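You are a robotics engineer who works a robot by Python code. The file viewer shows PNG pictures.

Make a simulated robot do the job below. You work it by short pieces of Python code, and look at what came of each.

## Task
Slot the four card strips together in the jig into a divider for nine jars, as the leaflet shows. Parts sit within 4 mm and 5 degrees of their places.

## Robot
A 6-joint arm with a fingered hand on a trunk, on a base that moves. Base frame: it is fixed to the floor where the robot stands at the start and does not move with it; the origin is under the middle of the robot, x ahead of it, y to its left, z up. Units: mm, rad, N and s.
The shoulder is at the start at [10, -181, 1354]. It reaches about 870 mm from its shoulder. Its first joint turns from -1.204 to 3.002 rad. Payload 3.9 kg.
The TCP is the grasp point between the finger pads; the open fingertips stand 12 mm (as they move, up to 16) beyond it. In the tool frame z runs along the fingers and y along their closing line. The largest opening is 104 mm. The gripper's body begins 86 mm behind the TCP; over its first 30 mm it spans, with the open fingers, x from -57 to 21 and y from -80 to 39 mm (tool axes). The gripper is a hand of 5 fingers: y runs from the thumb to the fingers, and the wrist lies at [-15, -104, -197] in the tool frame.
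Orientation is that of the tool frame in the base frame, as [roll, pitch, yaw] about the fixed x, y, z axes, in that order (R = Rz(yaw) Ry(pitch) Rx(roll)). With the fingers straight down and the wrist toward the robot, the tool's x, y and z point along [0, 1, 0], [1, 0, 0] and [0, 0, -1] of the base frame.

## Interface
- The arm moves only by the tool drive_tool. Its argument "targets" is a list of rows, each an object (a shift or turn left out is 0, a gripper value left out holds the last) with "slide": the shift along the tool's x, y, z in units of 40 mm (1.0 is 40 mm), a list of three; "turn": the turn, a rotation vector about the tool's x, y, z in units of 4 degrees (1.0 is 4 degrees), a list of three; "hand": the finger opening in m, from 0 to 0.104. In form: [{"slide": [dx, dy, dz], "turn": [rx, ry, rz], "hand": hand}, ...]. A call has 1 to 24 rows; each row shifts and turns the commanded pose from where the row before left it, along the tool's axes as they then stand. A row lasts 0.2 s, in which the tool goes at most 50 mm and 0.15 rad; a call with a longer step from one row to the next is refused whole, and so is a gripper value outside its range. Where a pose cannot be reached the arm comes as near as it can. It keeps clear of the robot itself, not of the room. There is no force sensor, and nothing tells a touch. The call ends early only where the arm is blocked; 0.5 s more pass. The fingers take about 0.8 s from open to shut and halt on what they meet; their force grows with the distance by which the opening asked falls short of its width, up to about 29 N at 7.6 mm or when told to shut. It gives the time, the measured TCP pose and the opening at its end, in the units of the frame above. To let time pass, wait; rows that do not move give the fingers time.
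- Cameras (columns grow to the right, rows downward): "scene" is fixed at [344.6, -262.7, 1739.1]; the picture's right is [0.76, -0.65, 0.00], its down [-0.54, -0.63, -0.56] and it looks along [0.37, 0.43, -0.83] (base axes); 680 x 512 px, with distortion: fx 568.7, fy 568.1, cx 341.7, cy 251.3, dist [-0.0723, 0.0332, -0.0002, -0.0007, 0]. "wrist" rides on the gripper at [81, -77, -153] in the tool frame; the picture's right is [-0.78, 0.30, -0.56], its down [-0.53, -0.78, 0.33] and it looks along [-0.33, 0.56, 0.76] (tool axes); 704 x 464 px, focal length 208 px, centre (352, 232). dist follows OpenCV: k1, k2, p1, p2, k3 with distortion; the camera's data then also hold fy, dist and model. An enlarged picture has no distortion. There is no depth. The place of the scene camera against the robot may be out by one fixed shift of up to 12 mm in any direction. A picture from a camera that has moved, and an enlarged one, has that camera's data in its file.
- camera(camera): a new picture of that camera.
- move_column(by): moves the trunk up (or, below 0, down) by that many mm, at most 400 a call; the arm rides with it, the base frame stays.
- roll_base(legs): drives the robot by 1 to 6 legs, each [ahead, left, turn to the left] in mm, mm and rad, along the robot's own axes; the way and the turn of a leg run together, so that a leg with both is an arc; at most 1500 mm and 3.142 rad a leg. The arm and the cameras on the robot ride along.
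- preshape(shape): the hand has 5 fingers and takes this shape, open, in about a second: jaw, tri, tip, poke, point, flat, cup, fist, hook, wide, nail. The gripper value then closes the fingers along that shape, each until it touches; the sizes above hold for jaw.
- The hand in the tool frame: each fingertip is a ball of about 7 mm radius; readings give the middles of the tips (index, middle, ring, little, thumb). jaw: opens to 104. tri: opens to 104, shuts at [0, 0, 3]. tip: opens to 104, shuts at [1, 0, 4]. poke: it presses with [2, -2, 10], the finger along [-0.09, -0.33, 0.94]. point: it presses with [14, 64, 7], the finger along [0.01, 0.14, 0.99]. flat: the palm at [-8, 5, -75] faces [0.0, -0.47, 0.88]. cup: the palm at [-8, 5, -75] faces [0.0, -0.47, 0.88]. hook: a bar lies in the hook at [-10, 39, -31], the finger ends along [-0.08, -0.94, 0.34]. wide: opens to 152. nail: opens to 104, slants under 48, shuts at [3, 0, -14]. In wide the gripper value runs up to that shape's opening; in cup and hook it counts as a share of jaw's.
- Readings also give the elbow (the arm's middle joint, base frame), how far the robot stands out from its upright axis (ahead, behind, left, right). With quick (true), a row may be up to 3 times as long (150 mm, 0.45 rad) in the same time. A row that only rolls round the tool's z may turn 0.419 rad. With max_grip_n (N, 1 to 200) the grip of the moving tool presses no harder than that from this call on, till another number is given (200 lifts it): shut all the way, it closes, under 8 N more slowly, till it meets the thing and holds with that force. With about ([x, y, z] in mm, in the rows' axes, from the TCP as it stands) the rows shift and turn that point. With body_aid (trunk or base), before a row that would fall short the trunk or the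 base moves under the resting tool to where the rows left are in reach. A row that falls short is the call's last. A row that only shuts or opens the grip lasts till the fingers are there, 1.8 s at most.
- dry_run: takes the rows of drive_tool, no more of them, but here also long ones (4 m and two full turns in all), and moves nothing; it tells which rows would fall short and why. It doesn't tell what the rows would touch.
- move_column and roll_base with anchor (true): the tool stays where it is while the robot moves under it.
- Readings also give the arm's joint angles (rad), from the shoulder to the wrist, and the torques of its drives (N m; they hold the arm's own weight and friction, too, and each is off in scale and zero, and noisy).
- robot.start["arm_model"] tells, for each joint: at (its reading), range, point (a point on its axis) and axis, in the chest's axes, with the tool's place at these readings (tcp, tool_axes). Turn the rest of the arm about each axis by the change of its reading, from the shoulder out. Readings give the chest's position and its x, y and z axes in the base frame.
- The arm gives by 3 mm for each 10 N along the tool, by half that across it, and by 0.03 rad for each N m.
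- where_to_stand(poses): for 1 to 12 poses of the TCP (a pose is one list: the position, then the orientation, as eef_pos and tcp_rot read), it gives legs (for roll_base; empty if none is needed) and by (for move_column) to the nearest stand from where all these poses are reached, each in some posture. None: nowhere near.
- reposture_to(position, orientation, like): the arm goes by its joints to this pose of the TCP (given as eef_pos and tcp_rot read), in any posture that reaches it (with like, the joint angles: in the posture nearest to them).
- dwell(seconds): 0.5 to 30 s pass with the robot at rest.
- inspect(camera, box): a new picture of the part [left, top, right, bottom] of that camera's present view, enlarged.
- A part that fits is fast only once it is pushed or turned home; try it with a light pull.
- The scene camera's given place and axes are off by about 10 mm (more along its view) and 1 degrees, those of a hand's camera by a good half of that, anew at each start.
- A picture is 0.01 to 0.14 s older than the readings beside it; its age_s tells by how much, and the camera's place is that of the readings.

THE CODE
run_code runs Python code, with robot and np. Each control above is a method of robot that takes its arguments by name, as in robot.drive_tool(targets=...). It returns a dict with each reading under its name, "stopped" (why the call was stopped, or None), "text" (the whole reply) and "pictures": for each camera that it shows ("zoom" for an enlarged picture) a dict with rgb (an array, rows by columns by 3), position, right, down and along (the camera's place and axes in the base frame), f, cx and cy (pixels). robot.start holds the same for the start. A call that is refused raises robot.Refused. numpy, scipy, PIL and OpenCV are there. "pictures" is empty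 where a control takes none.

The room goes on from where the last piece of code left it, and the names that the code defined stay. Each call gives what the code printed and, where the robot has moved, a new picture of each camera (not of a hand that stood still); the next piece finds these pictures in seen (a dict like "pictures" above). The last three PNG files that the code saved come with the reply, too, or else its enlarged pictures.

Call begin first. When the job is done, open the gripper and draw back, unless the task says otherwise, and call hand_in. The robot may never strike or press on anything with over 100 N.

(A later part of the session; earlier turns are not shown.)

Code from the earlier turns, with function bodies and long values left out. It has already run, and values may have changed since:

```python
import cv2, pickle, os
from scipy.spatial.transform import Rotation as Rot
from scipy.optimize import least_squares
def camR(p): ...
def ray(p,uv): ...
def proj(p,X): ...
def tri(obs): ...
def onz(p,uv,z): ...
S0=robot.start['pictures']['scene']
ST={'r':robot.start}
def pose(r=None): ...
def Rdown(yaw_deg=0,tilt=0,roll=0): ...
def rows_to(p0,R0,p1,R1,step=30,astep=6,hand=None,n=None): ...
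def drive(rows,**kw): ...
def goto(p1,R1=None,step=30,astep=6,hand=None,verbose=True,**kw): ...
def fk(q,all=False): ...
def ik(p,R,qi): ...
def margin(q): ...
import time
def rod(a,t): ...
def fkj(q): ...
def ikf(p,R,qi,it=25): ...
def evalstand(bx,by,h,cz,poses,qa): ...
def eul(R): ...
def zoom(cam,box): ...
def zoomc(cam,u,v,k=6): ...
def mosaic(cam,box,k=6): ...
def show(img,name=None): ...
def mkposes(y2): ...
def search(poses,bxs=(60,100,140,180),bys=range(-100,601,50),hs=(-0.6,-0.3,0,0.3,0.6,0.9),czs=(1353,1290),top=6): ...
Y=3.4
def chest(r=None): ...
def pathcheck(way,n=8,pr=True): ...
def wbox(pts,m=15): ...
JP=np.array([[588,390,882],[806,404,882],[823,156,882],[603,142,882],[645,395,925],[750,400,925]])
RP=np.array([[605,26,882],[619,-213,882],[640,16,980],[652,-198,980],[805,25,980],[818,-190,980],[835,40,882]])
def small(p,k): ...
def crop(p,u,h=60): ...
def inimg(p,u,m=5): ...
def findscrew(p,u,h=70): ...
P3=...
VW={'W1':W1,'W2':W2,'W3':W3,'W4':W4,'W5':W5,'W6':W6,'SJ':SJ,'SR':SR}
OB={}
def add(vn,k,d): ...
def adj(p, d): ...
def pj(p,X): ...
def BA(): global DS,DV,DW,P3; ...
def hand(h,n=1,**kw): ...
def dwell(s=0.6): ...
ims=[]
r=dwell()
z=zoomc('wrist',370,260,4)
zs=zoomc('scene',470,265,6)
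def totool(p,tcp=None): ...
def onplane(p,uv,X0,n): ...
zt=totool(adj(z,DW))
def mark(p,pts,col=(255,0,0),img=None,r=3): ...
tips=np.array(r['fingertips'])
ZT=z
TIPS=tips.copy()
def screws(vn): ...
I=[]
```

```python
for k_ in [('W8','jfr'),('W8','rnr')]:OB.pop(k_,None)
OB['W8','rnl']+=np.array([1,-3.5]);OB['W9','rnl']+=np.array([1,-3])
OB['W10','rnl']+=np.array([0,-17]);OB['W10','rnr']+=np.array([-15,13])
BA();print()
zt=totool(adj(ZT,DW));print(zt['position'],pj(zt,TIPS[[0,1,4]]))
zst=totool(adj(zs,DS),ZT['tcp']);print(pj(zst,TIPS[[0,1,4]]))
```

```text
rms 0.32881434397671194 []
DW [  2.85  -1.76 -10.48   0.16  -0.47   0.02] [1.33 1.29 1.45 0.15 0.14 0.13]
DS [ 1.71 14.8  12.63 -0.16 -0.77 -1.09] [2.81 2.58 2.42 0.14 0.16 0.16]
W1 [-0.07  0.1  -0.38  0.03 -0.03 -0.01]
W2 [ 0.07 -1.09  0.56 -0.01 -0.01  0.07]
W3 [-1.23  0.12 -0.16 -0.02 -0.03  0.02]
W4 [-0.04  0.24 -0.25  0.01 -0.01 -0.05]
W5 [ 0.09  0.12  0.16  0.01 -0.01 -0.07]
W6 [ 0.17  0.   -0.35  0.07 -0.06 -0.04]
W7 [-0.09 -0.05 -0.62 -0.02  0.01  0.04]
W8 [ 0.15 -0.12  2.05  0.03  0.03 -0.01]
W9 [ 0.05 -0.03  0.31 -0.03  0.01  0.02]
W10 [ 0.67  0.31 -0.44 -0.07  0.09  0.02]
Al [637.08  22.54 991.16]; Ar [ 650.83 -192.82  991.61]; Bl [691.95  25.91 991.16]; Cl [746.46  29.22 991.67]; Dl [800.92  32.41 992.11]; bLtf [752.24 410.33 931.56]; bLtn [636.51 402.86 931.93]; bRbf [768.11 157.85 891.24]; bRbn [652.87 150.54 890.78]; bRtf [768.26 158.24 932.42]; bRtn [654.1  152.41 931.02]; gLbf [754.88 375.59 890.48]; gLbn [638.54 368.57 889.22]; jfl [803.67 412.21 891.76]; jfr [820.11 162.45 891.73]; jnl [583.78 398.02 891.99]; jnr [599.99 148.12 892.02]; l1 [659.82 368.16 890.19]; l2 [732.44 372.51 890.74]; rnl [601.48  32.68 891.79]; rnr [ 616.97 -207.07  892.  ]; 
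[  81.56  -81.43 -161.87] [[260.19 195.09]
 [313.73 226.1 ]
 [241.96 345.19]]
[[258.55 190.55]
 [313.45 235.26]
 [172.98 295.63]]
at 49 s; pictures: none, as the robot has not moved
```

```python
def C(vn): return adj(VW[vn],DS) if vn[0]=='S' else adj(VW[vn],DW+DV[vn])
def rect(p,O,a,b,ra,rb,k=4,grid=10):
    A=np.arange(ra[0],ra[1],1/k);B=np.arange(rb[1],rb[0],-1/k)
    X=np.array(O)+A[None,:,None]*np.array(a)+B[:,None,None]*np.array(b)
    u=pj(p,X).astype(np.float32);im=cv2.remap(p['rgb'],u[...,0],u[...,1],cv2.INTER_CUBIC)
    if grid:
        for x in range(int(np.ceil(ra[0]/grid))*grid,int(ra[1]),grid):
            c=int(round((x-ra[0])*k));cv2.line(im,(c,0),(c,6),(255,255,0),1);cv2.putText(im,str(x),(c-10,18),0,0.33,(255,255,0),1)
        for y in range(int(np.ceil(rb[0]/grid))*grid,int(rb[1]),grid):
            c=int(round((rb[1]-y)*k));cv2.line(im,(0,c),(6,c),(255,255,0),1);cv2.putText(im,str(y),(8,c+4),0,0.33,(255,255,0),1)
    return im
def Rz(d): return rod([0,0,1],np.radians(d))
JC=np.mean([P3[n] for n in ('jnl','jfl','jfr','jnr')],0);JC[2]=890.7;JY=3.71;JR=Rz(JY)
RY=np.degrees(np.arctan2(P3['Ar'][0]-P3['Al'][0],P3['Al'][1]-P3['Ar'][1]));RR=Rz(RY);print(JC,RY)
AO=(P3['Al']+P3['Ar'])/2;AO[2]=890.7
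print([RR.T@(P3[n]-AO) for n in ('Al','Bl','Cl','Dl')],[JR.T@(P3[n]-JC) for n in ('bLtf','bLtn','bRbf','bRbn','gLbf','gLbn','l1','l2')])
a=rect(C('W1'),AO-3*RR[:,0],-RR[:,1],[0,0,1],(-120,120),(-10,110),5)
b=rect(C('SR'),AO+52*RR[:,0],-RR[:,1],[0,0,1],(-120,120),(30,110),5)
show(np.vstack([a,b]))
a=rect(C('W4'),JC+[0,0,42],JR[:,0],JR[:,1],(-70,70),(80,135),7)
b=rect(C('W5'),JC+[0,0,42],JR[:,0],JR[:,1],(-70,70),(-135,-80),7)
show(np.vstack([a,b]))
```

```text
[701.89 280.2  890.7 ] 3.6552548212786156
[array([ -0.  , 107.9 , 100.46]), array([ 54.97, 107.76, 100.46]), array([109.59, 107.59, 100.97]), array([164.14, 107.31, 101.41])] [array([ 58.67, 126.59,  40.86]), array([-57.31, 126.63,  41.23]), array([  58.16, -126.38,    0.54]), array([ -57.3 , -126.21,    0.08]), array([59.05, 91.76, -0.22]), array([-57.5 ,  92.28,  -1.48]), array([-36.29,  90.5 ,  -0.51]), array([36.46, 90.14,  0.04])]
at 49 s; pictures: v013_.png, v014_.png
```

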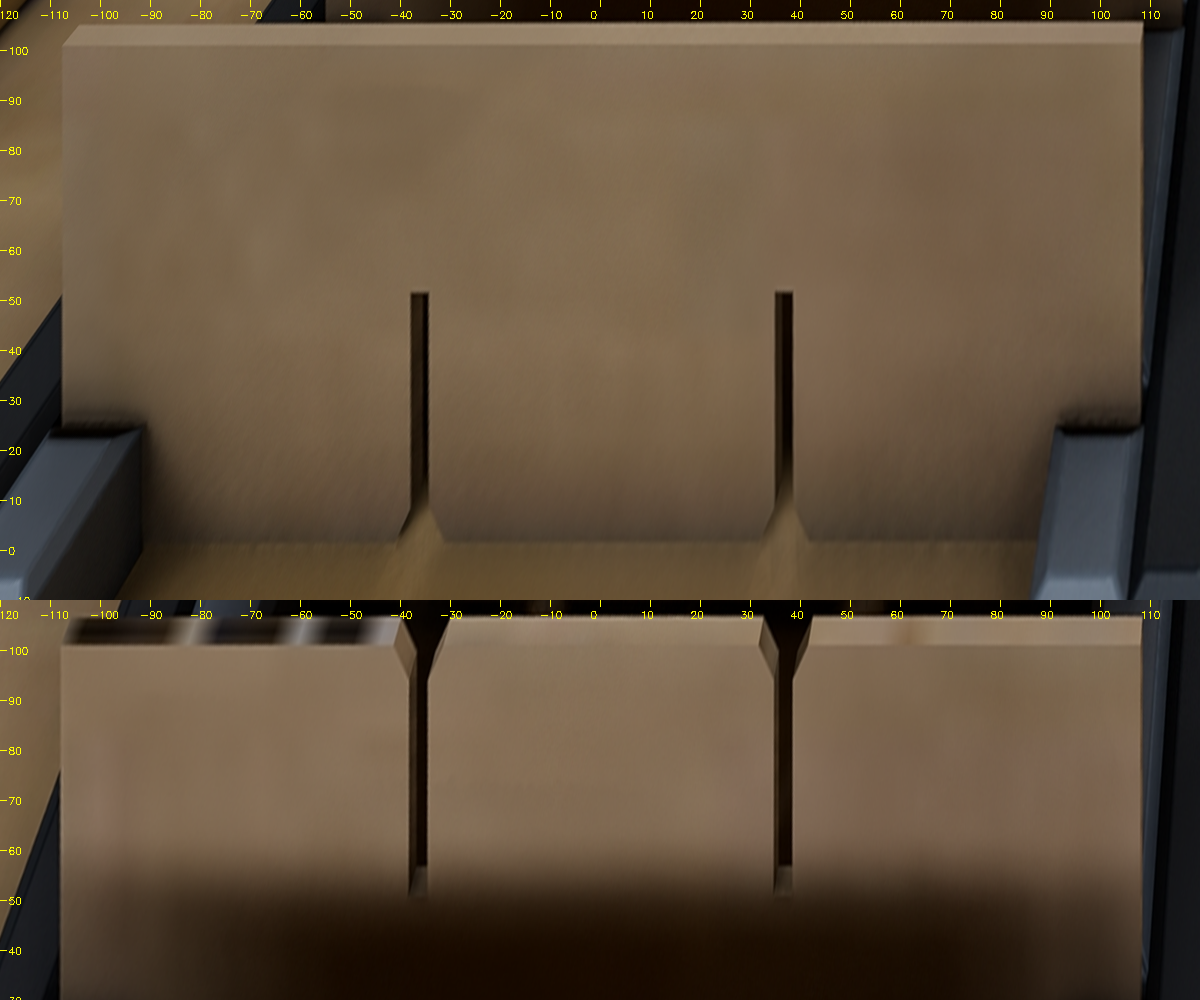

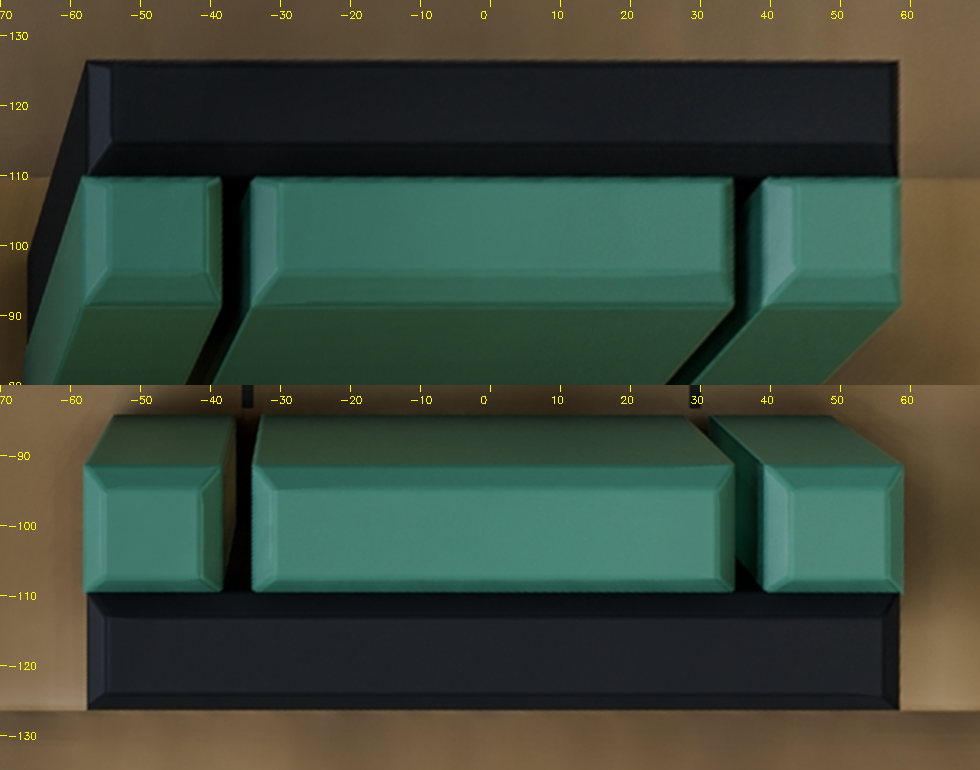

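```python
JC=JC+0.4*JR[:,0];JC[2]=891.3
RK={n:AO+RR@np.array([-1.5+54.75*i,0,0]) for i,n in enumerate('ABCD')}
for n in RK:RK[n][2]=891.5
print(JC,RK)
def JW(u,v,z): return JC+JR@np.array([u,v,z])
def evalstand(bx,by,h,cz,poses,qa):
    Rb=rod([0,0,1],h);c=np.array([bx,by,cz])+Rb@np.array([-28,-5,0])
    ms=[];qs=[];qi=np.array([0.55,0.2,0,1.5,0.2,-1.5,0.0])
    for p,R in poses:
        pp=Rb.T@(np.array(p)-c);RR_=Rb.T@R
        # walk there from a known pose
        q=qi.copy();p0,R0=fkj(q)[:2];rv=Rot.from_matrix(R0.T@RR_).as_rotvec()
        for t in (0.25,0.5,0.75,1):
            q,e=ikf(p0+(pp-p0)*t,R0@rod(rv/np.linalg.norm(rv),np.linalg.norm(rv)*t),q,it=4 if t<1 else 15)
        m=min(margin(q),q[3]-0.4,abs(q[5])) if e<1 else -1
        ms.append(m);qs.append(q)
        if m<0.0:break
    return min(ms),qs
up=np.array([0,0,1.])
PA=[(RK['D']+86*up,Rdown(Y)),(JW(-36.5,0,200),Rdown(Y)),(RK['B']+200*up,Rdown(Y)),(RK['D']+200*up,Rdown(Y)),(JW(-36.5,0,86),Rdown(Y)),(JW(36.5,0,86),Rdown(Y))]
t=time.time();search(PA,bxs=(80,120,160),bys=range(250,501,50),hs=(0,0.1,0.2,0.3,0.4),czs=(1353,));print(time.time()-t)
```

```text
[702.29 280.23 891.3 ] {'A': array([642.46, -85.24, 891.5 ]), 'B': array([697.1 , -81.75, 891.5 ]), 'C': array([751.74, -78.26, 891.5 ]), 'D': array([806.37, -74.76, 891.5 ])}
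[(0.21, 80, 300, 0.3, 1353), (0.16, 120, 350, 0.2, 1353), (0.13, 160, 400, 0.1, 1353), (0.08, 80, 250, 0.3, 1353), (0.03, 120, 350, 0.1, 1353), (0.0, 120, 300, 0.2, 1353)]
[[ 0.82  0.59  0.    0.73  0.53 -1.01 -0.23]
 [ 0.58 -0.2   0.    1.74 -0.34 -1.68  0.15]
 [ 0.21  1.09  0.    1.67  0.91 -1.21  0.34]
 [ 0.88  0.66  0.    0.98  0.52 -1.29 -0.13]
 [ 0.4  -0.17  0.    1.61 -0.32 -1.37  0.22]
 [ 0.61 -0.1   0.    1.27 -0.25 -1.26  0.27]]
1.3365514278411865
at 49 s; pictures: none, as the robot has not moved
```

```python
def base_to(bx,by,h,**kw):
    x,y,h0=ST['r']['robot x, y, heading'];d=rod([0,0,1],-h0)@np.array([bx-x,by-y,0])
    # straight leg, then the turn
    legs=[]
    if np.linalg.norm(d)>3:legs.append([float(d[0]),float(d[1]),0.0])
    if abs(h-h0)>0.01:legs.append([0.0,0.0,float(h-h0)])
    r=robot.roll_base(legs=legs,**kw);ST['r']=r;print('base',r['robot x, y, heading'],r['eef_pos'],r['stopped']);return r
goto([690,0,1100],Rdown(0))
base_to(90,310,0.29)
def dry(way):
    p0,R0=pose();rows=[]
    for p1,R1 in way:
        rows+=rows_to(p0,R0,np.array(p1,float),R1,n=max(1,24//len(way)));p0,R0=np.array(p1,float),R1
    print(robot.dry_run(targets=rows)['text'].split('fingertips')[0])
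way=[(RK['D']+200*up,Rdown(Y)),(RK['D']+86*up,Rdown(Y)),(RK['D']+200*up,Rdown(Y)),(JW(-36.5,0,200),Rdown(Y)),(JW(-36.5,0,86),Rdown(Y)),(JW(36.5,0,86),Rdown(Y))]
pathcheck(way);dry(way)
```

```text
at [ 689.8    1.2 1102.3] err [-0.2  1.2  2.3] rot err deg [-0.   -0.21 -0.39] gap 20.2
base [89.7, 312.4, 0.289] [749.2, 89.0, 1101.1] None
[ 806.37  -74.76 1091.5 ] margin 0.47 [ 0.86  0.67  0.    1.    0.53 -1.3  -0.13]
[806.37 -74.76 977.5 ] margin 0.72 [ 0.8   0.6   0.    0.76  0.55 -1.02 -0.23]
[ 806.37  -74.76 1091.5 ] margin 0.70 [ 0.86  0.67  0.    1.    0.53 -1.3  -0.13]
[ 665.86  277.86 1091.3 ] margin 0.20 [ 0.56 -0.2   0.    1.77 -0.34 -1.69  0.13]
[665.86 277.86 977.3 ] margin 0.21 [ 0.38 -0.17  0.    1.64 -0.31 -1.38  0.2 ]
[738.71 282.59 977.3 ] margin 0.24 [ 0.58 -0.1   0.    1.31 -0.25 -1.27  0.25]
every row is in reach
at 53 s; pictures: scene, wrist
```

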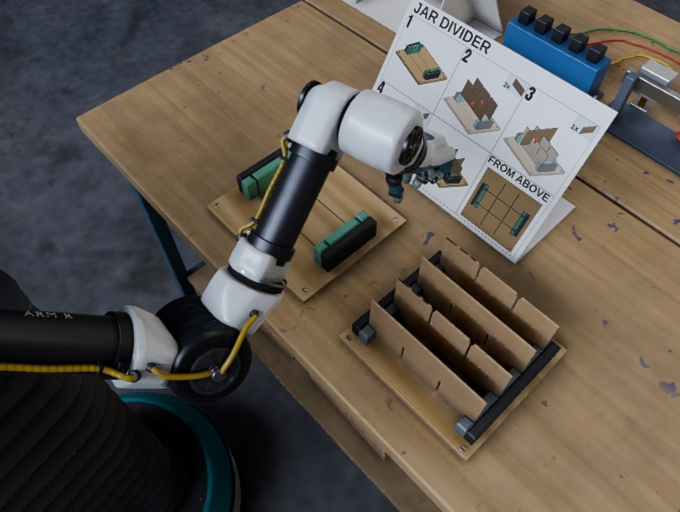

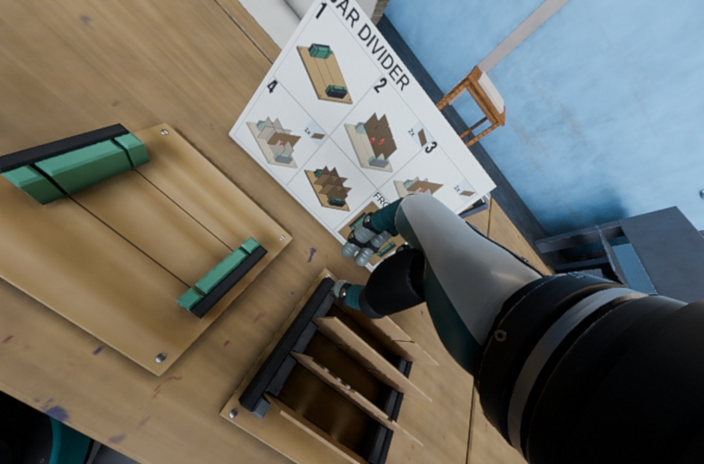

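```python
L,H,T,SP,SWd=216.,100.,3.,36.45,3.6
def outline(slots_up):
    # (s,h) outline of a strip; h from the bottom
    o=[(-L/2,0),(L/2,0),(L/2,H)]
    for s in (SP,-SP):
        o+=[(s+SWd/2+3,H),(s+SWd/2,H-7),(s+SWd/2,H/2-0.3),(s-SWd/2,H/2-0.3),(s-SWd/2,H-7),(s-SWd/2-3,H)]
    o+=[(-L/2,H)];o=np.array(o)
    if not slots_up:o[:,1]=H-o[:,1]
    return o
def strip_pts(O,R,slots_up,t):
    o=outline(slots_up);return O+np.c_[np.full(len(o),t),o[:,0],o[:,1]]@R.T   # strip frame: x normal, y length, z up
def poly(img,p,X,col=(0,255,0),closed=True):
    u=pj(p,np.array(X));cv2.polylines(img,[np.round(u*16).astype(np.int32)],closed,col,1,cv2.LINE_AA,4);return img
def fine(p1,R1,tol=0.6,n=3,step=30):
    goto(p1,R1,step=step,verbose=False);dwell(0.5)
    for i in range(n):
        p,R=pose();a=np.degrees(Rot.from_matrix(R@R1.T).as_rotvec())
        if np.linalg.norm(p-p1)<tol and np.linalg.norm(a)<0.25:break
        goto(p1,R1,verbose=False);dwell(0.5)
    p,R=pose();print('at',p,'err',p-p1,'rot',np.degrees(Rot.from_matrix(R@R1.T).as_rotvec()))
hand(0.022)
goto(RK['D']+200*up,Rdown(RY))
for i in range(3):print(dwell(0.5)['eef_pos'],ST['r']['tcp_rot'])
fine(RK['D']+130*up,Rdown(RY))
def wview(pts,m=12,k=6): 
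    p=mosaic('wrist',wbox(np.array(pts),m),k);return adj(p,DW)
w=wview(np.r_[strip_pts(RK['D'],RR,True,0),strip_pts(RK['A'],RR,True,0)],25)
im=w['rgb'].copy()
for n in 'ABCD':poly(im,w,strip_pts(RK[n],RR,n in 'BD',-1.5))
show(im)
```

```text
at [ 807.2  -73.6 1090.2] err [ 0.83  1.16 -1.3 ] rot err deg [-0.28 -0.17  0.2 ] gap 20.2
[807.4, -73.7, 1090.0] [3.139, 0.005, 1.638]
[807.3, -73.6, 1089.9] [3.139, 0.005, 1.638]
[807.3, -73.5, 1089.9] [3.139, 0.005, 1.638]
at [ 806.1  -75.  1022.9] err [-0.27 -0.24  1.4 ] rot [-0.39 -0.12  0.02]
at 62 s; pictures: scene, wrist
```

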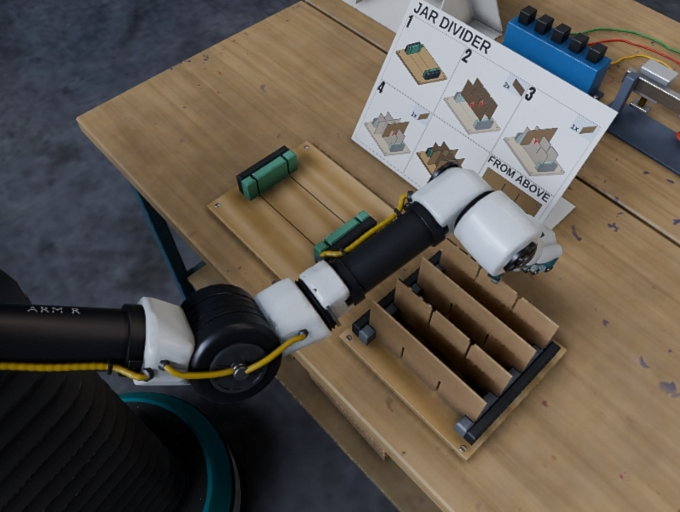

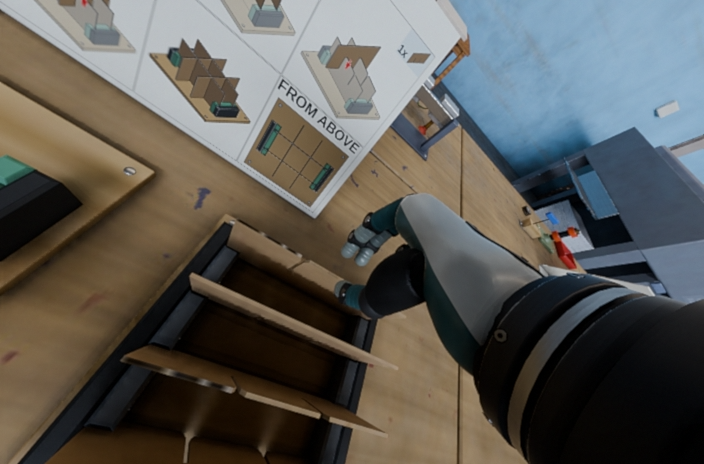

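```python
print(im.shape)
def sub(p,pts,m=40):
    u=pj(p,np.array(pts));x0,y0=np.maximum(u.min(0)-m,0).astype(int);x1,y1=(u.max(0)+m).astype(int)
    o=dict(p);o['rgb']=p['rgb'][y0:y1,x0:x1];o['cx']=p['cx']-x0;o['cy']=p['cy']-y0;return o
w2=sub(w,np.r_[strip_pts(RK['D'],RR,True,0),strip_pts(RK['C'],RR,True,0)])
im=w2['rgb'].copy()
for n in 'BCD':poly(im,w2,strip_pts(RK[n],RR,n in 'BD',-1.5))
show(im);print(im.shape)
```

```text
(1637, 2597, 3)
(980, 1375, 3)
at 62 s; pictures: v016_.png
```

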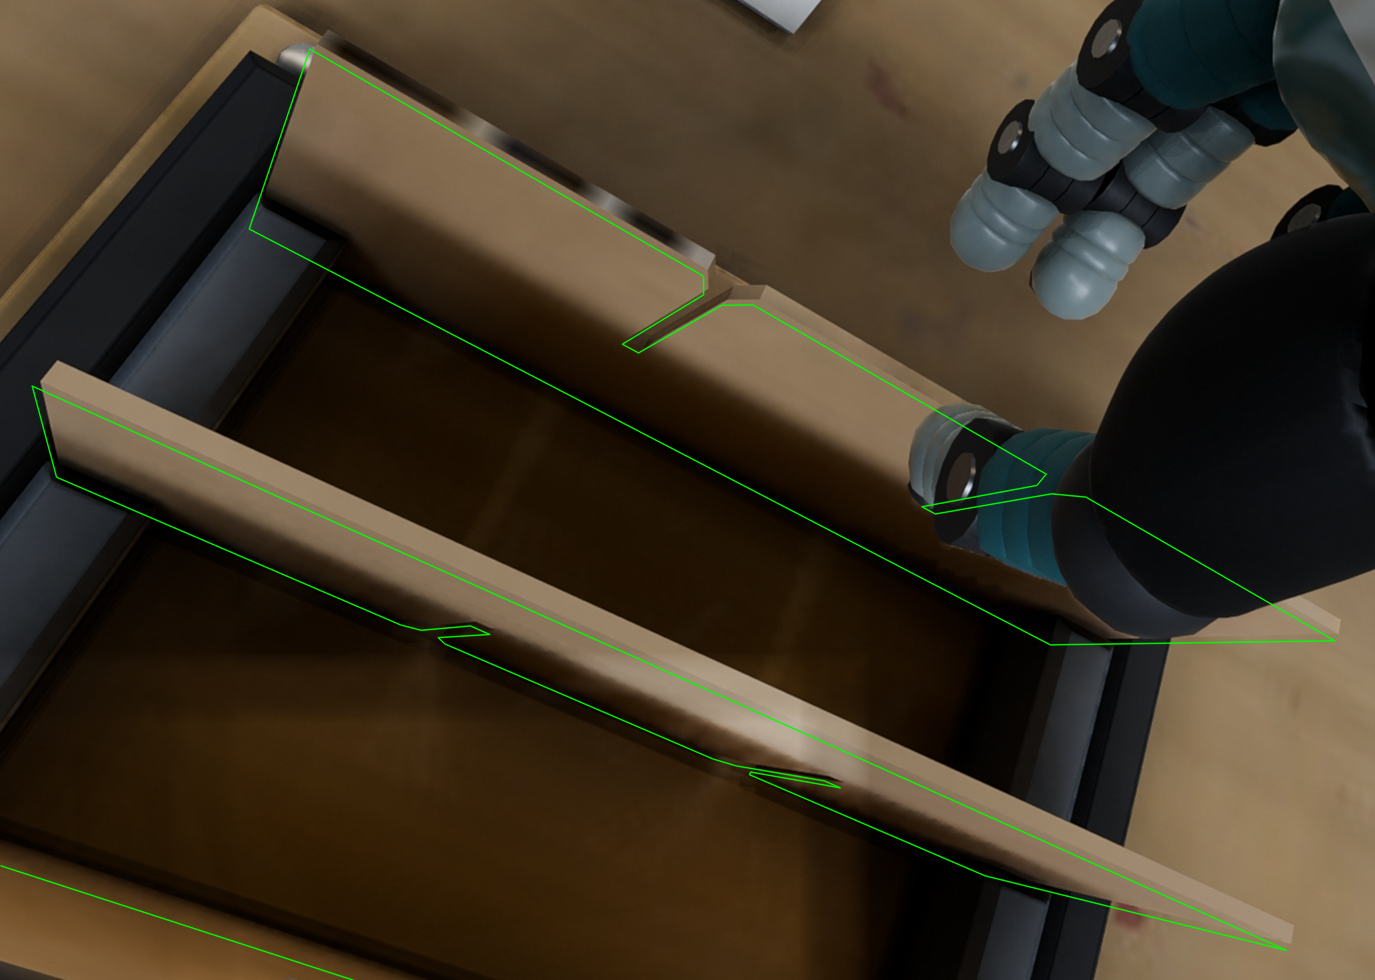

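```python
G=RK['D']+86*up+0.8*RR[:,0]
goto(G,Rdown(RY),step=10);r=dwell();print(r['eef_pos'],r['fingertips'],r['joint torques'])
a=zoomc('wrist',350,270,4);u=proj(adj(S0,DS),G);b=zoomc('scene',u[0],u[1],5)
show(np.hstack([a['rgb'],b['rgb'][:464]]))
```

```text
at [806.5 -73.3 976.9] err [-0.67  1.41 -0.6 ] rot err deg [-0.2   0.37 -0.03] gap 20.2
[806.4, -73.4, 977.0] [[8.2, 17.4, 4.3], [-8.5, 18.0, 3.8], [-25.9, -6.9, -54.5], [-36.2, -8.0, -61.6], [-0.2, -18.8, 3.0]] [11.8, 12.32, 0.13, 5.91, -0.66, 0.85, 0.11]
at 64 s; pictures: scene, wrist, v017_.png
```

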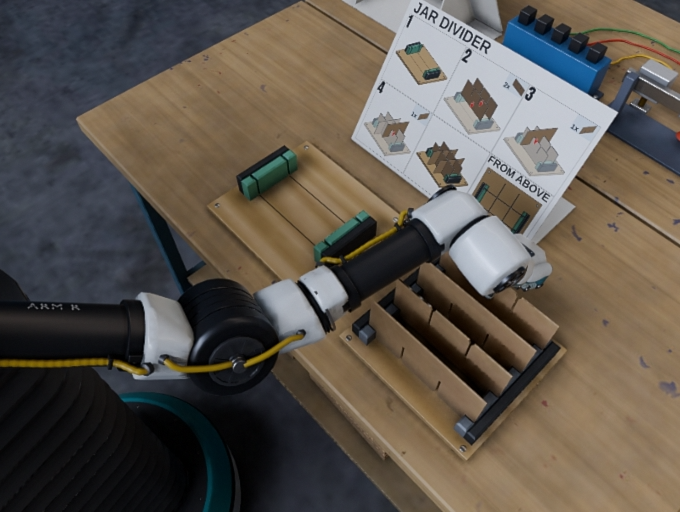

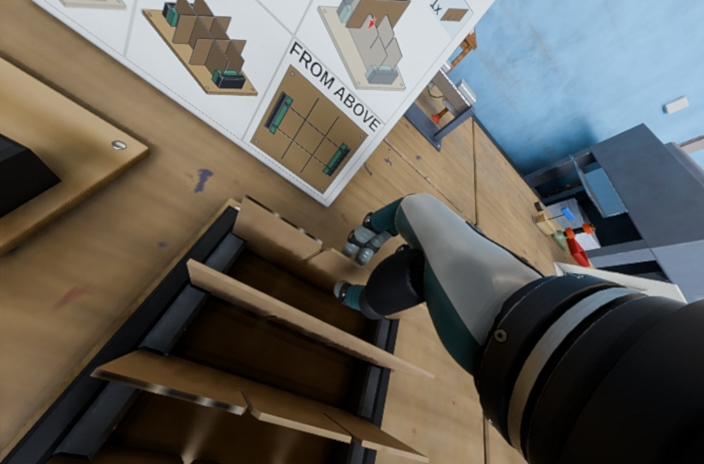

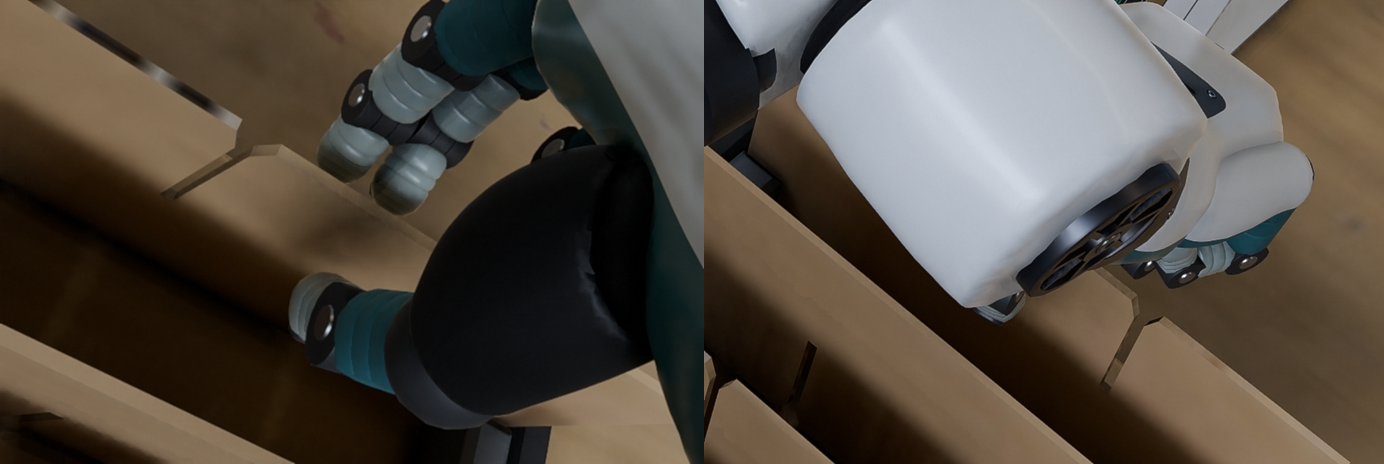

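```python
from scipy.ndimage import map_coordinates
def strip_edges(slots_up):
    o=outline(slots_up);n=len(o);sg=1 if slots_up else -1;E=[]
    for i in range(n):
        a,b=o[i],o[(i+1)%n];d=(b-a)/np.linalg.norm(b-a);nn=sg*np.array([0,d[1],-d[0]])
        for t in (-T/2,T/2):
            E.append((np.array([t,*a]),np.array([t,*b]),np.array([np.sign(t),0,0]),nn,i))
    return E
def handmask(p):
    im=cv2.GaussianBlur(p['rgb'],(0,0),2).astype(np.float32)
    s=(im[...,0]-im[...,2])/(im[...,0]+im[...,2]+10)
    return s<0.08
def samples(p,O,R,slots_up,ds=1.5,hmin=-1):
    c=R.T@(p['position']-O);S=[];D=[]
    for a,b,n1,n2,i in strip_edges(slots_up):
        m=(a+b)/2;v=(c-m)/np.linalg.norm(c-m);f1=v@n1>0;f2=v@n2>0
        inslot=abs(m[1])<SP+6 and abs(m[1])>SP-6
        if not f1 and (inslot or not f2):continue
        l=np.linalg.norm(b-a);k=max(2,int(l/ds))
        for t in (np.arange(k)+0.5)/k:
            x=a+(b-a)*t
            if x[2]>hmin:S.append(x);D.append((b-a)/l)
    return np.array(S),np.array(D)
def match(p,X,Dr,rad,thr=1.2):
    if 'sm' not in p:p['sm']=cv2.GaussianBlur(p['rgb'].astype(np.float32),(0,0),1.2)
    u=pj(p,X);d=pj(p,X+Dr*0.5)-u;d/=np.linalg.norm(d,axis=1)[:,None];n=np.c_[-d[:,1],d[:,0]]
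    ks=np.arange(-rad-1,rad+1.01,0.5);G=0
    for o in (-3,0,3):
        q=u[:,None]+n[:,None]*ks[None,:,None]+d[:,None]*o
        G=G+np.stack([map_coordinates(p['sm'][...,c],[q[...,1],q[...,0]],order=1,mode='nearest') for c in range(3)],-1)/3
    g=np.linalg.norm(G[:,2:]-G[:,:-2],axis=-1);k2=ks[1:-1]
    pk=np.zeros_like(g,bool);pk[:,1:-1]=(g[:,1:-1]>=g[:,2:])&(g[:,1:-1]>g[:,:-2])
    sc=np.where(pk,np.sqrt(g)*np.exp(-0.5*(k2/(rad*0.7))**2),0);j=sc.argmax(1);ar=np.arange(len(j))
    hh,ww=p['rgb'].shape[:2]
    ok=(sc[ar,j]>0)&(g[ar,j]>thr)&(u[:,0]>rad)&(u[:,1]>rad)&(u[:,0]<ww-rad)&(u[:,1]<hh-rad)
    if p.get('mask') is not None:
        ui=np.clip(np.round(u).astype(int),0,[ww-1,hh-1]);ok&=~p['mask'][ui[:,1],ui[:,0]]
    return u+n*k2[j][:,None],n,ok
HANDPOLY=np.array([(330,280),(345,276),(366,281),(372,264),(355,268),(338,256),(345,230),(365,205),(405,190),(704,190),(704,464),(440,464),(430,312),(385,322),(360,316),(332,300)],float)
def addmask(p):
    m=np.zeros(p['rgb'].shape[:2],np.uint8)
    q=(HANDPOLY-[352,232])/208.4*p['f']+[p['cx'],p['cy']];cv2.fillPoly(m,[q.astype(np.int32)],1);p['mask']=m>0;return p
def fitstrip(ps,O,R,slots_up,rads=(14,9,6,4,3),hmin=-1,pr=True,prior=(5,0.05)):
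    O=np.array(O,float);R=np.array(R);cen=np.array([0,0,70.])
    for rad in rads:
        M=[]
        for p in ps:
            S,D=samples(p,O,R,slots_up,hmin=hmin);t,n,ok=match(p,O+S@R.T,D@R.T,rad);M.append((p,S[ok],t[ok],n[ok],len(S)))
        def ap(x):
            R2=R@Rot.from_rotvec(x[3:]).as_matrix();return O+R@cen+R@x[:3]-R2@cen,R2
        def f(x):
            O2,R2=ap(x)
            return np.concatenate([((pj(p,O2+S@R2.T)-t)*n).sum(1) for p,S,t,n,_ in M]+[x[:3]/prior[0],x[3:]/prior[1]])
        s=least_squares(f,np.zeros(6),loss='cauchy',f_scale=max(0.7,rad/5),x_scale=[1,1,1,.01,.01,.01]);O,R=ap(s.x)
    e=s.fun[:-6]
    if pr:print('fit: n',len(e),'of',sum(m[4] for m in M),'inl',int((abs(e)<1).sum()),'med %.2f'%np.median(abs(e)))
    return O,R
def overlay(p,strips,m=40,maxw=1400):
    q=sub(p,np.concatenate([strip_pts(O,R,su,0) for O,R,su in strips]),m);im=q['rgb'].copy()
    for O,R,su in strips:
        S,D=samples(q,O,R,su,ds=2.5)
        for u in pj(q,O+S@R.T):cv2.circle(im,(int(round(u[0]*16)),int(round(u[1]*16))),16,(0,255,0),-1,cv2.LINE_AA,4)
    return small(im,maxw/im.shape[1]) if im.shape[1]>maxw else im
def rvd(R): return np.degrees(Rot.from_matrix(R).as_rotvec())
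w=addmask(wview(strip_pts(RK['D'],RR,True,0)))
O0,R0_=fitstrip([w],RK['D']+0.8*RR[:,0],RR,True,hmin=30);print('before',O0,rvd(R0_),'tcp',pose()[0])
r=hand(0.0,max_grip_n=15);r=dwell();print(r['finger_gap'],r['fingertips'],r['eef_pos'])
w=addmask(wview(strip_pts(RK['D'],RR,True,0)))
O1,R1_=fitstrip([w],O0,R0_,True,hmin=30);print('gripped',O1,rvd(R1_))
p,R=pose();goto(p+8*up,R,step=4);r=dwell();print(r['finger_gap'],r['fingertips'])
w=addmask(wview(strip_pts(RK['D'],RR,True,0)))
O2,R2_=fitstrip([w],O1+pose()[0]-p,R1_,True,hmin=30);print('lifted',O2,rvd(R2_))
show(overlay(w,[(O2,R2_,True)]))
```

```text
fit: n 250 of 488 inl 215 med 0.48
before [807.58 -74.21 890.75] [-0.04  0.17  3.72] tcp [806.4 -73.4 977. ]
0.9 [[8.6, 5.5, 4.0], [-9.0, 5.3, 2.8], [-25.5, -7.1, -62.8], [-36.6, -8.6, -68.1], [-0.2, -7.1, 1.6]] [806.4, -73.8, 977.0]
fit: n 255 of 488 inl 220 med 0.48
gripped [807.01 -75.13 891.17] [-0.25  0.74  3.72]
at [807.8 -74.6 986.1] err [ 1.4 -0.8  1.1] rot err deg [0. 0. 0.] gap 1.6
1.6 [[7.9, 6.1, 3.2], [-9.0, 5.3, 2.8], [-25.1, -3.4, -66.0], [-36.9, -5.9, -70.4], [-0.2, -7.1, 1.6]]
fit: n 252 of 488 inl 217 med 0.49
lifted [807.7  -74.98 900.8 ] [0.59 1.04 3.7 ]
at 67 s; pictures: scene, wrist, v018_.png
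```

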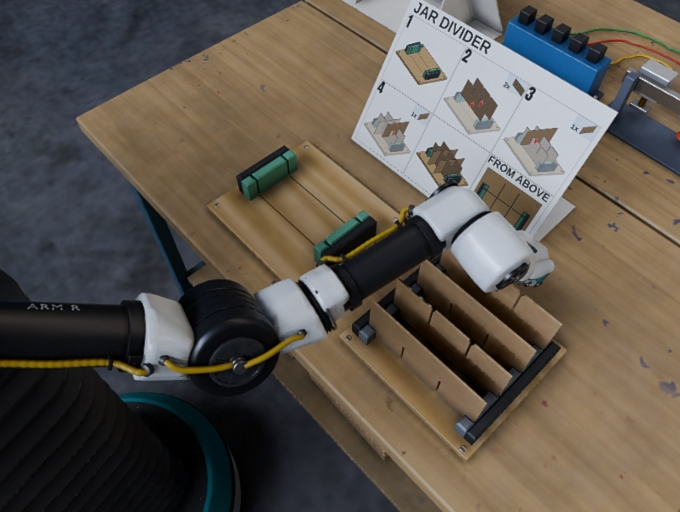

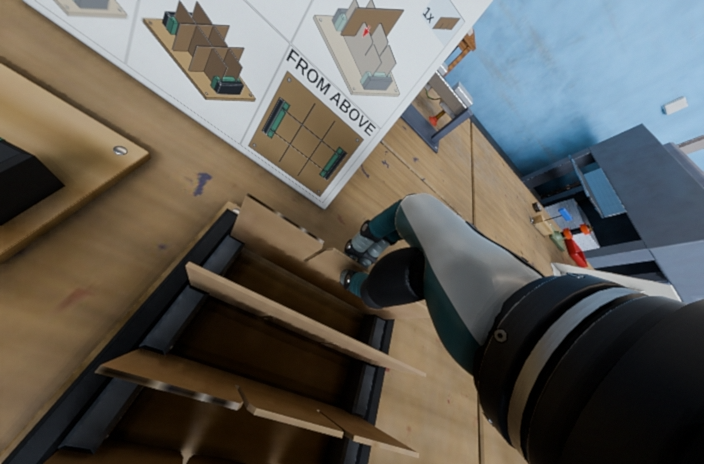

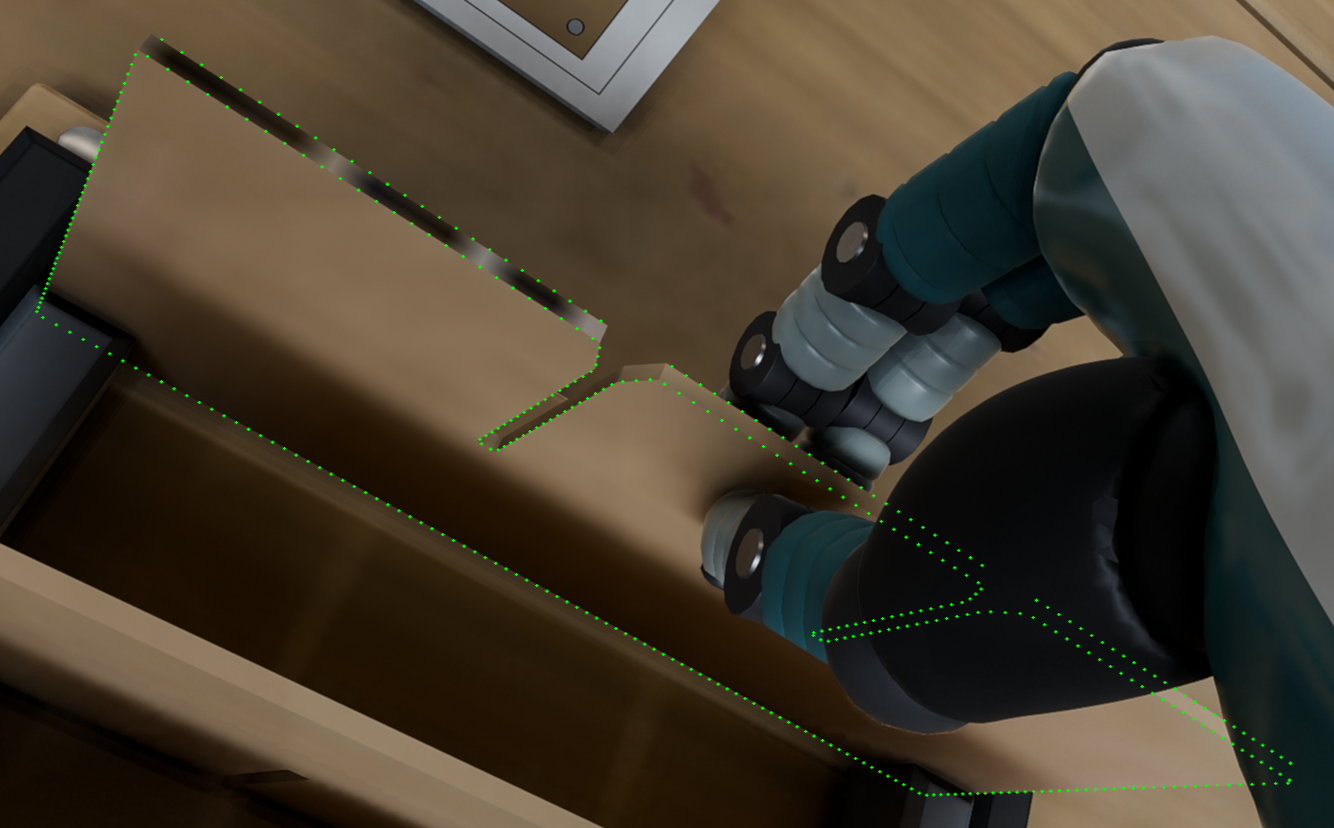

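```python
def inhand(O,R,tcp=None):
    p,Rt=tcp or pose();return Rt.T@(O-p),Rt.T@R
def held(tcp=None):
    p,Rt=tcp or pose();return p+Rt@HO,Rt@HR
HO,HR=inhand(O2,R2_)
def measure(su,rads=(20,14,9,6,4,3),sh=True,hmin=-1,extra=[]):
    global HO,HR,LW
    O,R=held();w=addmask(wview(np.r_[strip_pts(O,R,su,0),np.array(extra).reshape(-1,3)],15));LW=w
    O,R=fitstrip([w],O,R,su,rads=rads,hmin=hmin);HO,HR=inhand(O,R)
    print('strip',O,rvd(R),'in hand',HO,rvd(Rdown(0)@HR))
    if sh:show(overlay(w,[(O,R,su)]))
    return O,R
p,R=pose();goto(p+35*up,R,step=6);dwell();measure(True,sh=False)
p,R=pose();goto(p+75*up,R,step=12);r=dwell();print(r['fingertips']);measure(True)
```

```text
at [ 808.3  -75.5 1021. ] err [ 0.6 -0.8  0. ] rot err deg [0. 0. 0.] gap 1.7
fit: n 371 of 672 inl 341 med 0.46
strip [807.18 -75.21 934.96] [0.66 1.89 3.36] in hand [ 0.78 -0.44 85.84] [ 1.01  1.49 -0.26]
at [ 808.7  -75.4 1096.3] err [0.5 0.1 0.5] rot err deg [0. 0. 0.] gap 1.8
[[7.9, 6.1, 3.2], [-9.0, 5.3, 2.8], [-25.1, -3.4, -66.0], [-36.9, -5.9, -70.4], [-0.2, -7.1, 1.6]]
fit: n 363 of 672 inl 334 med 0.18
strip [ 807.85  -76.96 1010.05] [-0.34  1.5   3.91] in hand [-1.17 -0.39 85.96] [-0.    1.13  0.29]
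at 72 s; pictures: scene, wrist, v019_.png
```

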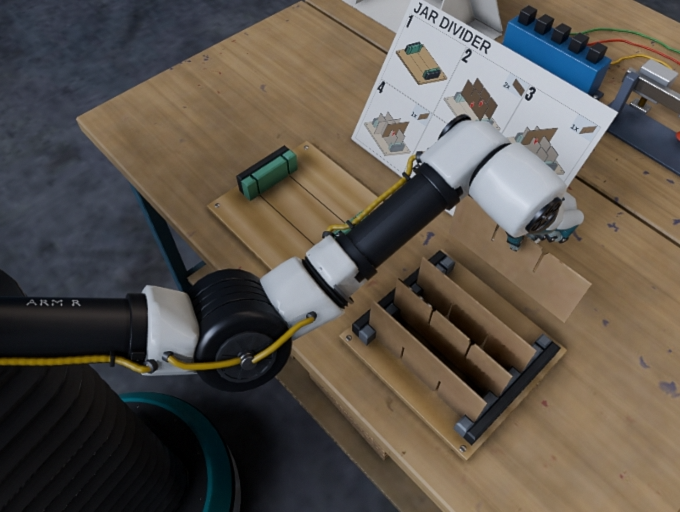

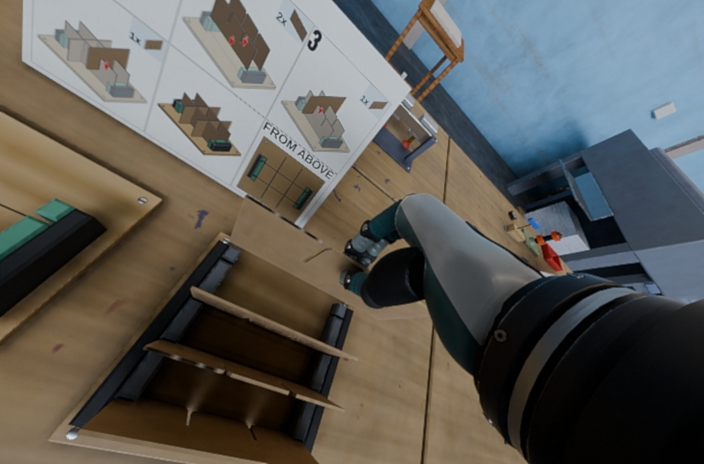

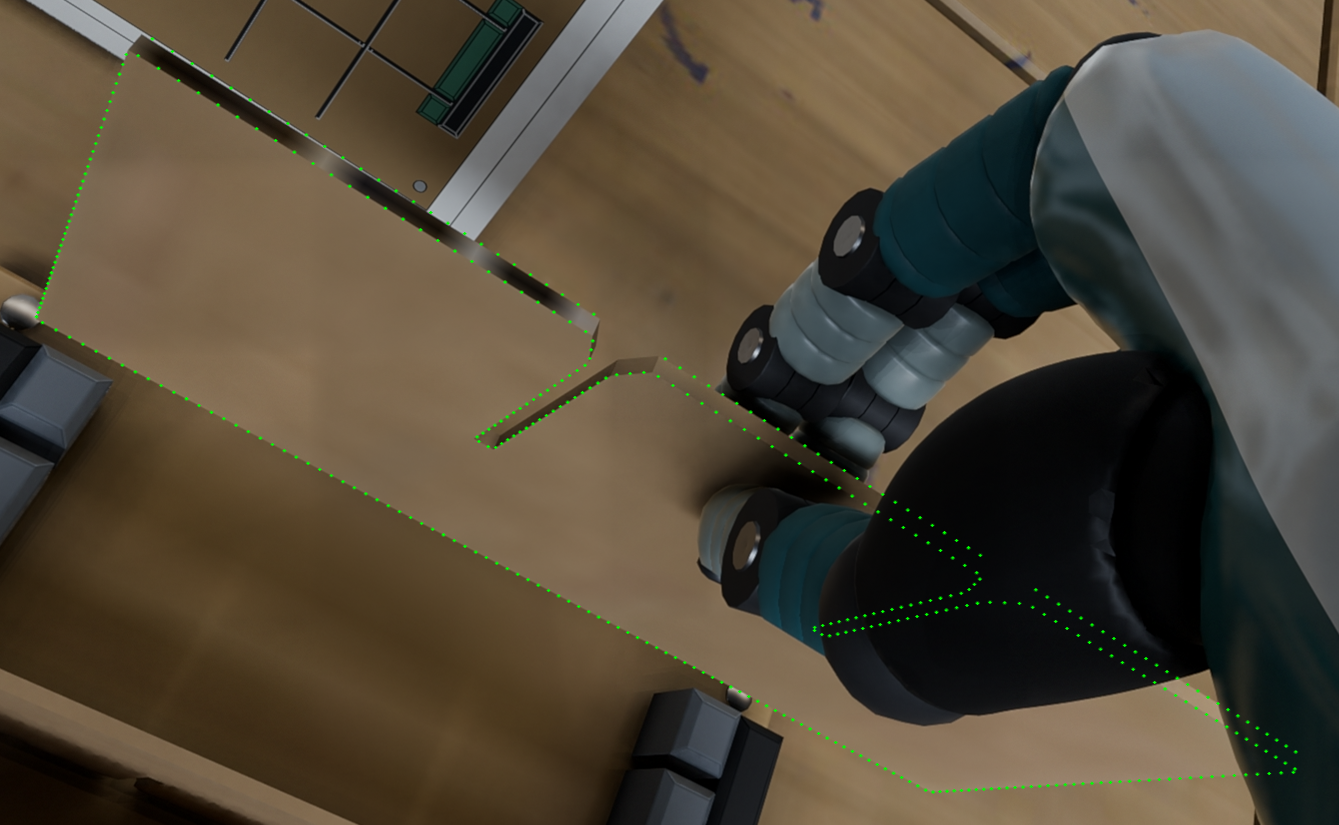

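```python
def sview(pts,m=8,k=6):
    u=proj(adj(S0,DS),np.array(pts));box=[max(0,u[:,0].min()-m),max(0,u[:,1].min()-m),min(680,u[:,0].max()+m),min(512,u[:,1].max()+m)]
    return adj(mosaic('scene',box,k),DS)
O,R=held();s=sview(strip_pts(O,R,True,0))
Os,Rs=fitstrip([s],O,R,True);print(Os,rvd(Rs),O,rvd(R))
show(overlay(s,[(Os,Rs,True)]))
Ob,Rb=fitstrip([s,LW],O,R,True);print(Ob,rvd(Rb))
def score(p,O,R,su):
    S,D=samples(p,O,R,su);t,n,ok=match(p,O+S@R.T,D@R.T,4);e=((pj(p,O+S@R.T)-t)*n).sum(1)[ok];return np.exp(-e**2/1.0).sum()/len(S)
for H in (98,99,99.5,100,101):
    a,b=fitstrip([LW],O,R,True,pr=False);c_,d_=fitstrip([s],Os,Rs,True,pr=False);print(H,'%.3f %.3f'%(score(LW,a,b,True),score(s,c_,d_,True)),a,rvd(b),c_,rvd(d_))
H=100.
```

```text
fit: n 603 of 738 inl 519 med 0.05
[ 807.62  -77.11 1009.2 ] [-0.19  1.46  4.03] [ 807.85  -76.96 1010.05] [-0.34  1.5   3.91]
fit: n 967 of 1410 inl 640 med 0.53
[ 808.    -76.85 1008.88] [-0.18  1.49  3.87]
98 0.426 0.644 [ 807.42  -77.09 1011.7 ] [-0.42  1.91  3.92] [ 806.59  -77.44 1010.76] [-0.42  2.31  3.89]
99 0.441 0.644 [ 807.63  -77.01 1010.85] [-0.37  1.71  3.91] [ 807.11  -77.27 1009.95] [-0.31  1.88  3.96]
99.5 0.453 0.644 [ 807.73  -76.98 1010.45] [-0.36  1.61  3.9 ] [ 807.39  -77.17 1009.54] [-0.24  1.67  4.  ]
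100 0.453 0.646 [ 807.85  -76.96 1010.05] [-0.34  1.5   3.91] [ 807.63  -77.1  1009.19] [-0.19  1.45  4.03]
101 0.446 0.640 [ 808.08  -76.91 1009.27] [-0.3   1.28  3.91] [ 808.18  -76.91 1008.34] [-0.07  1.04  4.1 ]
at 72 s; pictures: v020_.png
```

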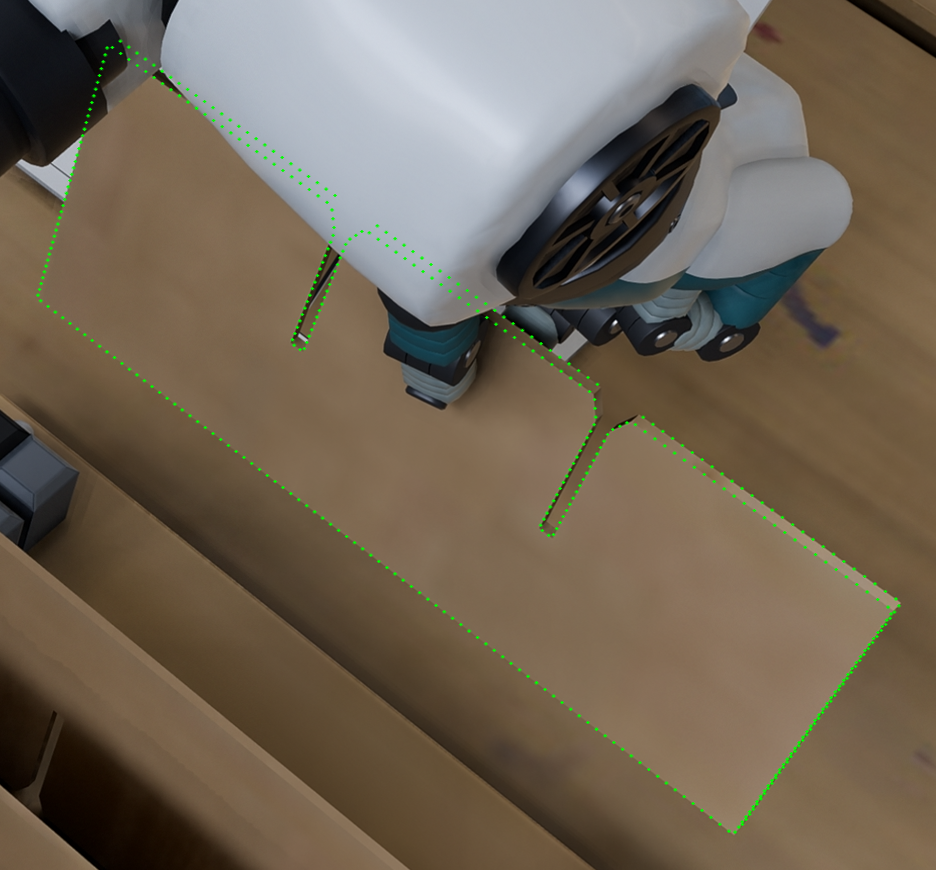

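```python
def handfor(O,R):
    Rt=R@HR.T;return O-Rt@HO,Rt
def jig_lines():
    Ls=[]
    for sg in (1,-1):
        for a,b in ((-58.5,-38.6),(-34.4,34.4),(38.6,58.5)):
            Ls.append([JW(a,sg*91.5,41.5),JW(b,sg*91.5,41.5),JW(b,sg*109.6,41.5),JW(a,sg*109.6,41.5)])
    for u in (-SP,SP):Ls.append([JW(u,-90,0),JW(u,90,0)])
    return Ls
def jigover(p,strips,maxw=1400):
    q=sub(p,np.concatenate([strip_pts(O,R,su,0) for O,R,su in strips]+[np.array(l) for l in jig_lines()]),30);im=q['rgb'].copy()
    for l in jig_lines():poly(im,q,l,(255,60,60))
    for O,R,su in strips:
        S,D=samples(q,O,R,su,ds=2.5)
        for u in pj(q,O+S@R.T):cv2.circle(im,(int(round(u[0]*16)),int(round(u[1]*16))),16,(0,255,0),-1,cv2.LINE_AA,4)
    return small(im,maxw/im.shape[1]) if im.shape[1]>maxw else im
JL=np.concatenate([np.array(l) for l in jig_lines()])
def injig(O,R): return JR.T@(O-JC),rvd(JR.T@R)
p1,R1=handfor(JW(SP,0,120),JR);p2,R2=handfor(JW(SP,0,55),JR)
if pathcheck([(p1,R1),(p2,R2)])>0.1:
    goto(p1,R1,step=25);goto(p2,R2,step=15);dwell()
    O,R=measure(True,sh=False,extra=JL);print('wrist',injig(O,R));show(jigover(LW,[(O,R,True)]))
    s=sview(np.r_[strip_pts(O,R,True,0),JL]);Os,Rs=fitstrip([s],O,R,True);print('scene',injig(Os,Rs));show(jigover(s,[(Os,Rs,True)]))
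```

```text
[ 737.28  283.67 1097.25] margin 0.28 [ 0.72 -0.12  0.    1.49 -0.26 -1.56  0.19]
[ 737.28  283.67 1032.25] margin 0.28 [ 0.63 -0.11  0.    1.43 -0.26 -1.41  0.22]
at [ 733.   285.8 1095.3] err [-4.28  2.13 -1.95] rot err deg [0.2  0.31 0.15] gap 0.2
at [ 740.8  281.8 1035.6] err [ 3.52 -1.87  3.35] rot err deg [ 0.2  -0.49  0.2 ] gap 0.2
fit: n 165 of 672 inl 131 med 0.07
strip [743.12 281.1  941.7 ] [-0.02  0.47  3.67] in hand [-1.25 -0.11 93.73] [-0.18  2.11  0.05]
wrist (array([40.81, -1.77, 50.4 ]), array([-0.  ,  0.47, -0.04]))
fit: n 218 of 738 inl 115 med 0.89
scene (array([ 30.04, -15.15,  67.38]), array([-1.53,  0.68, -1.12]))
at 78 s; pictures: scene, wrist, v021_.png, v022_.png
```

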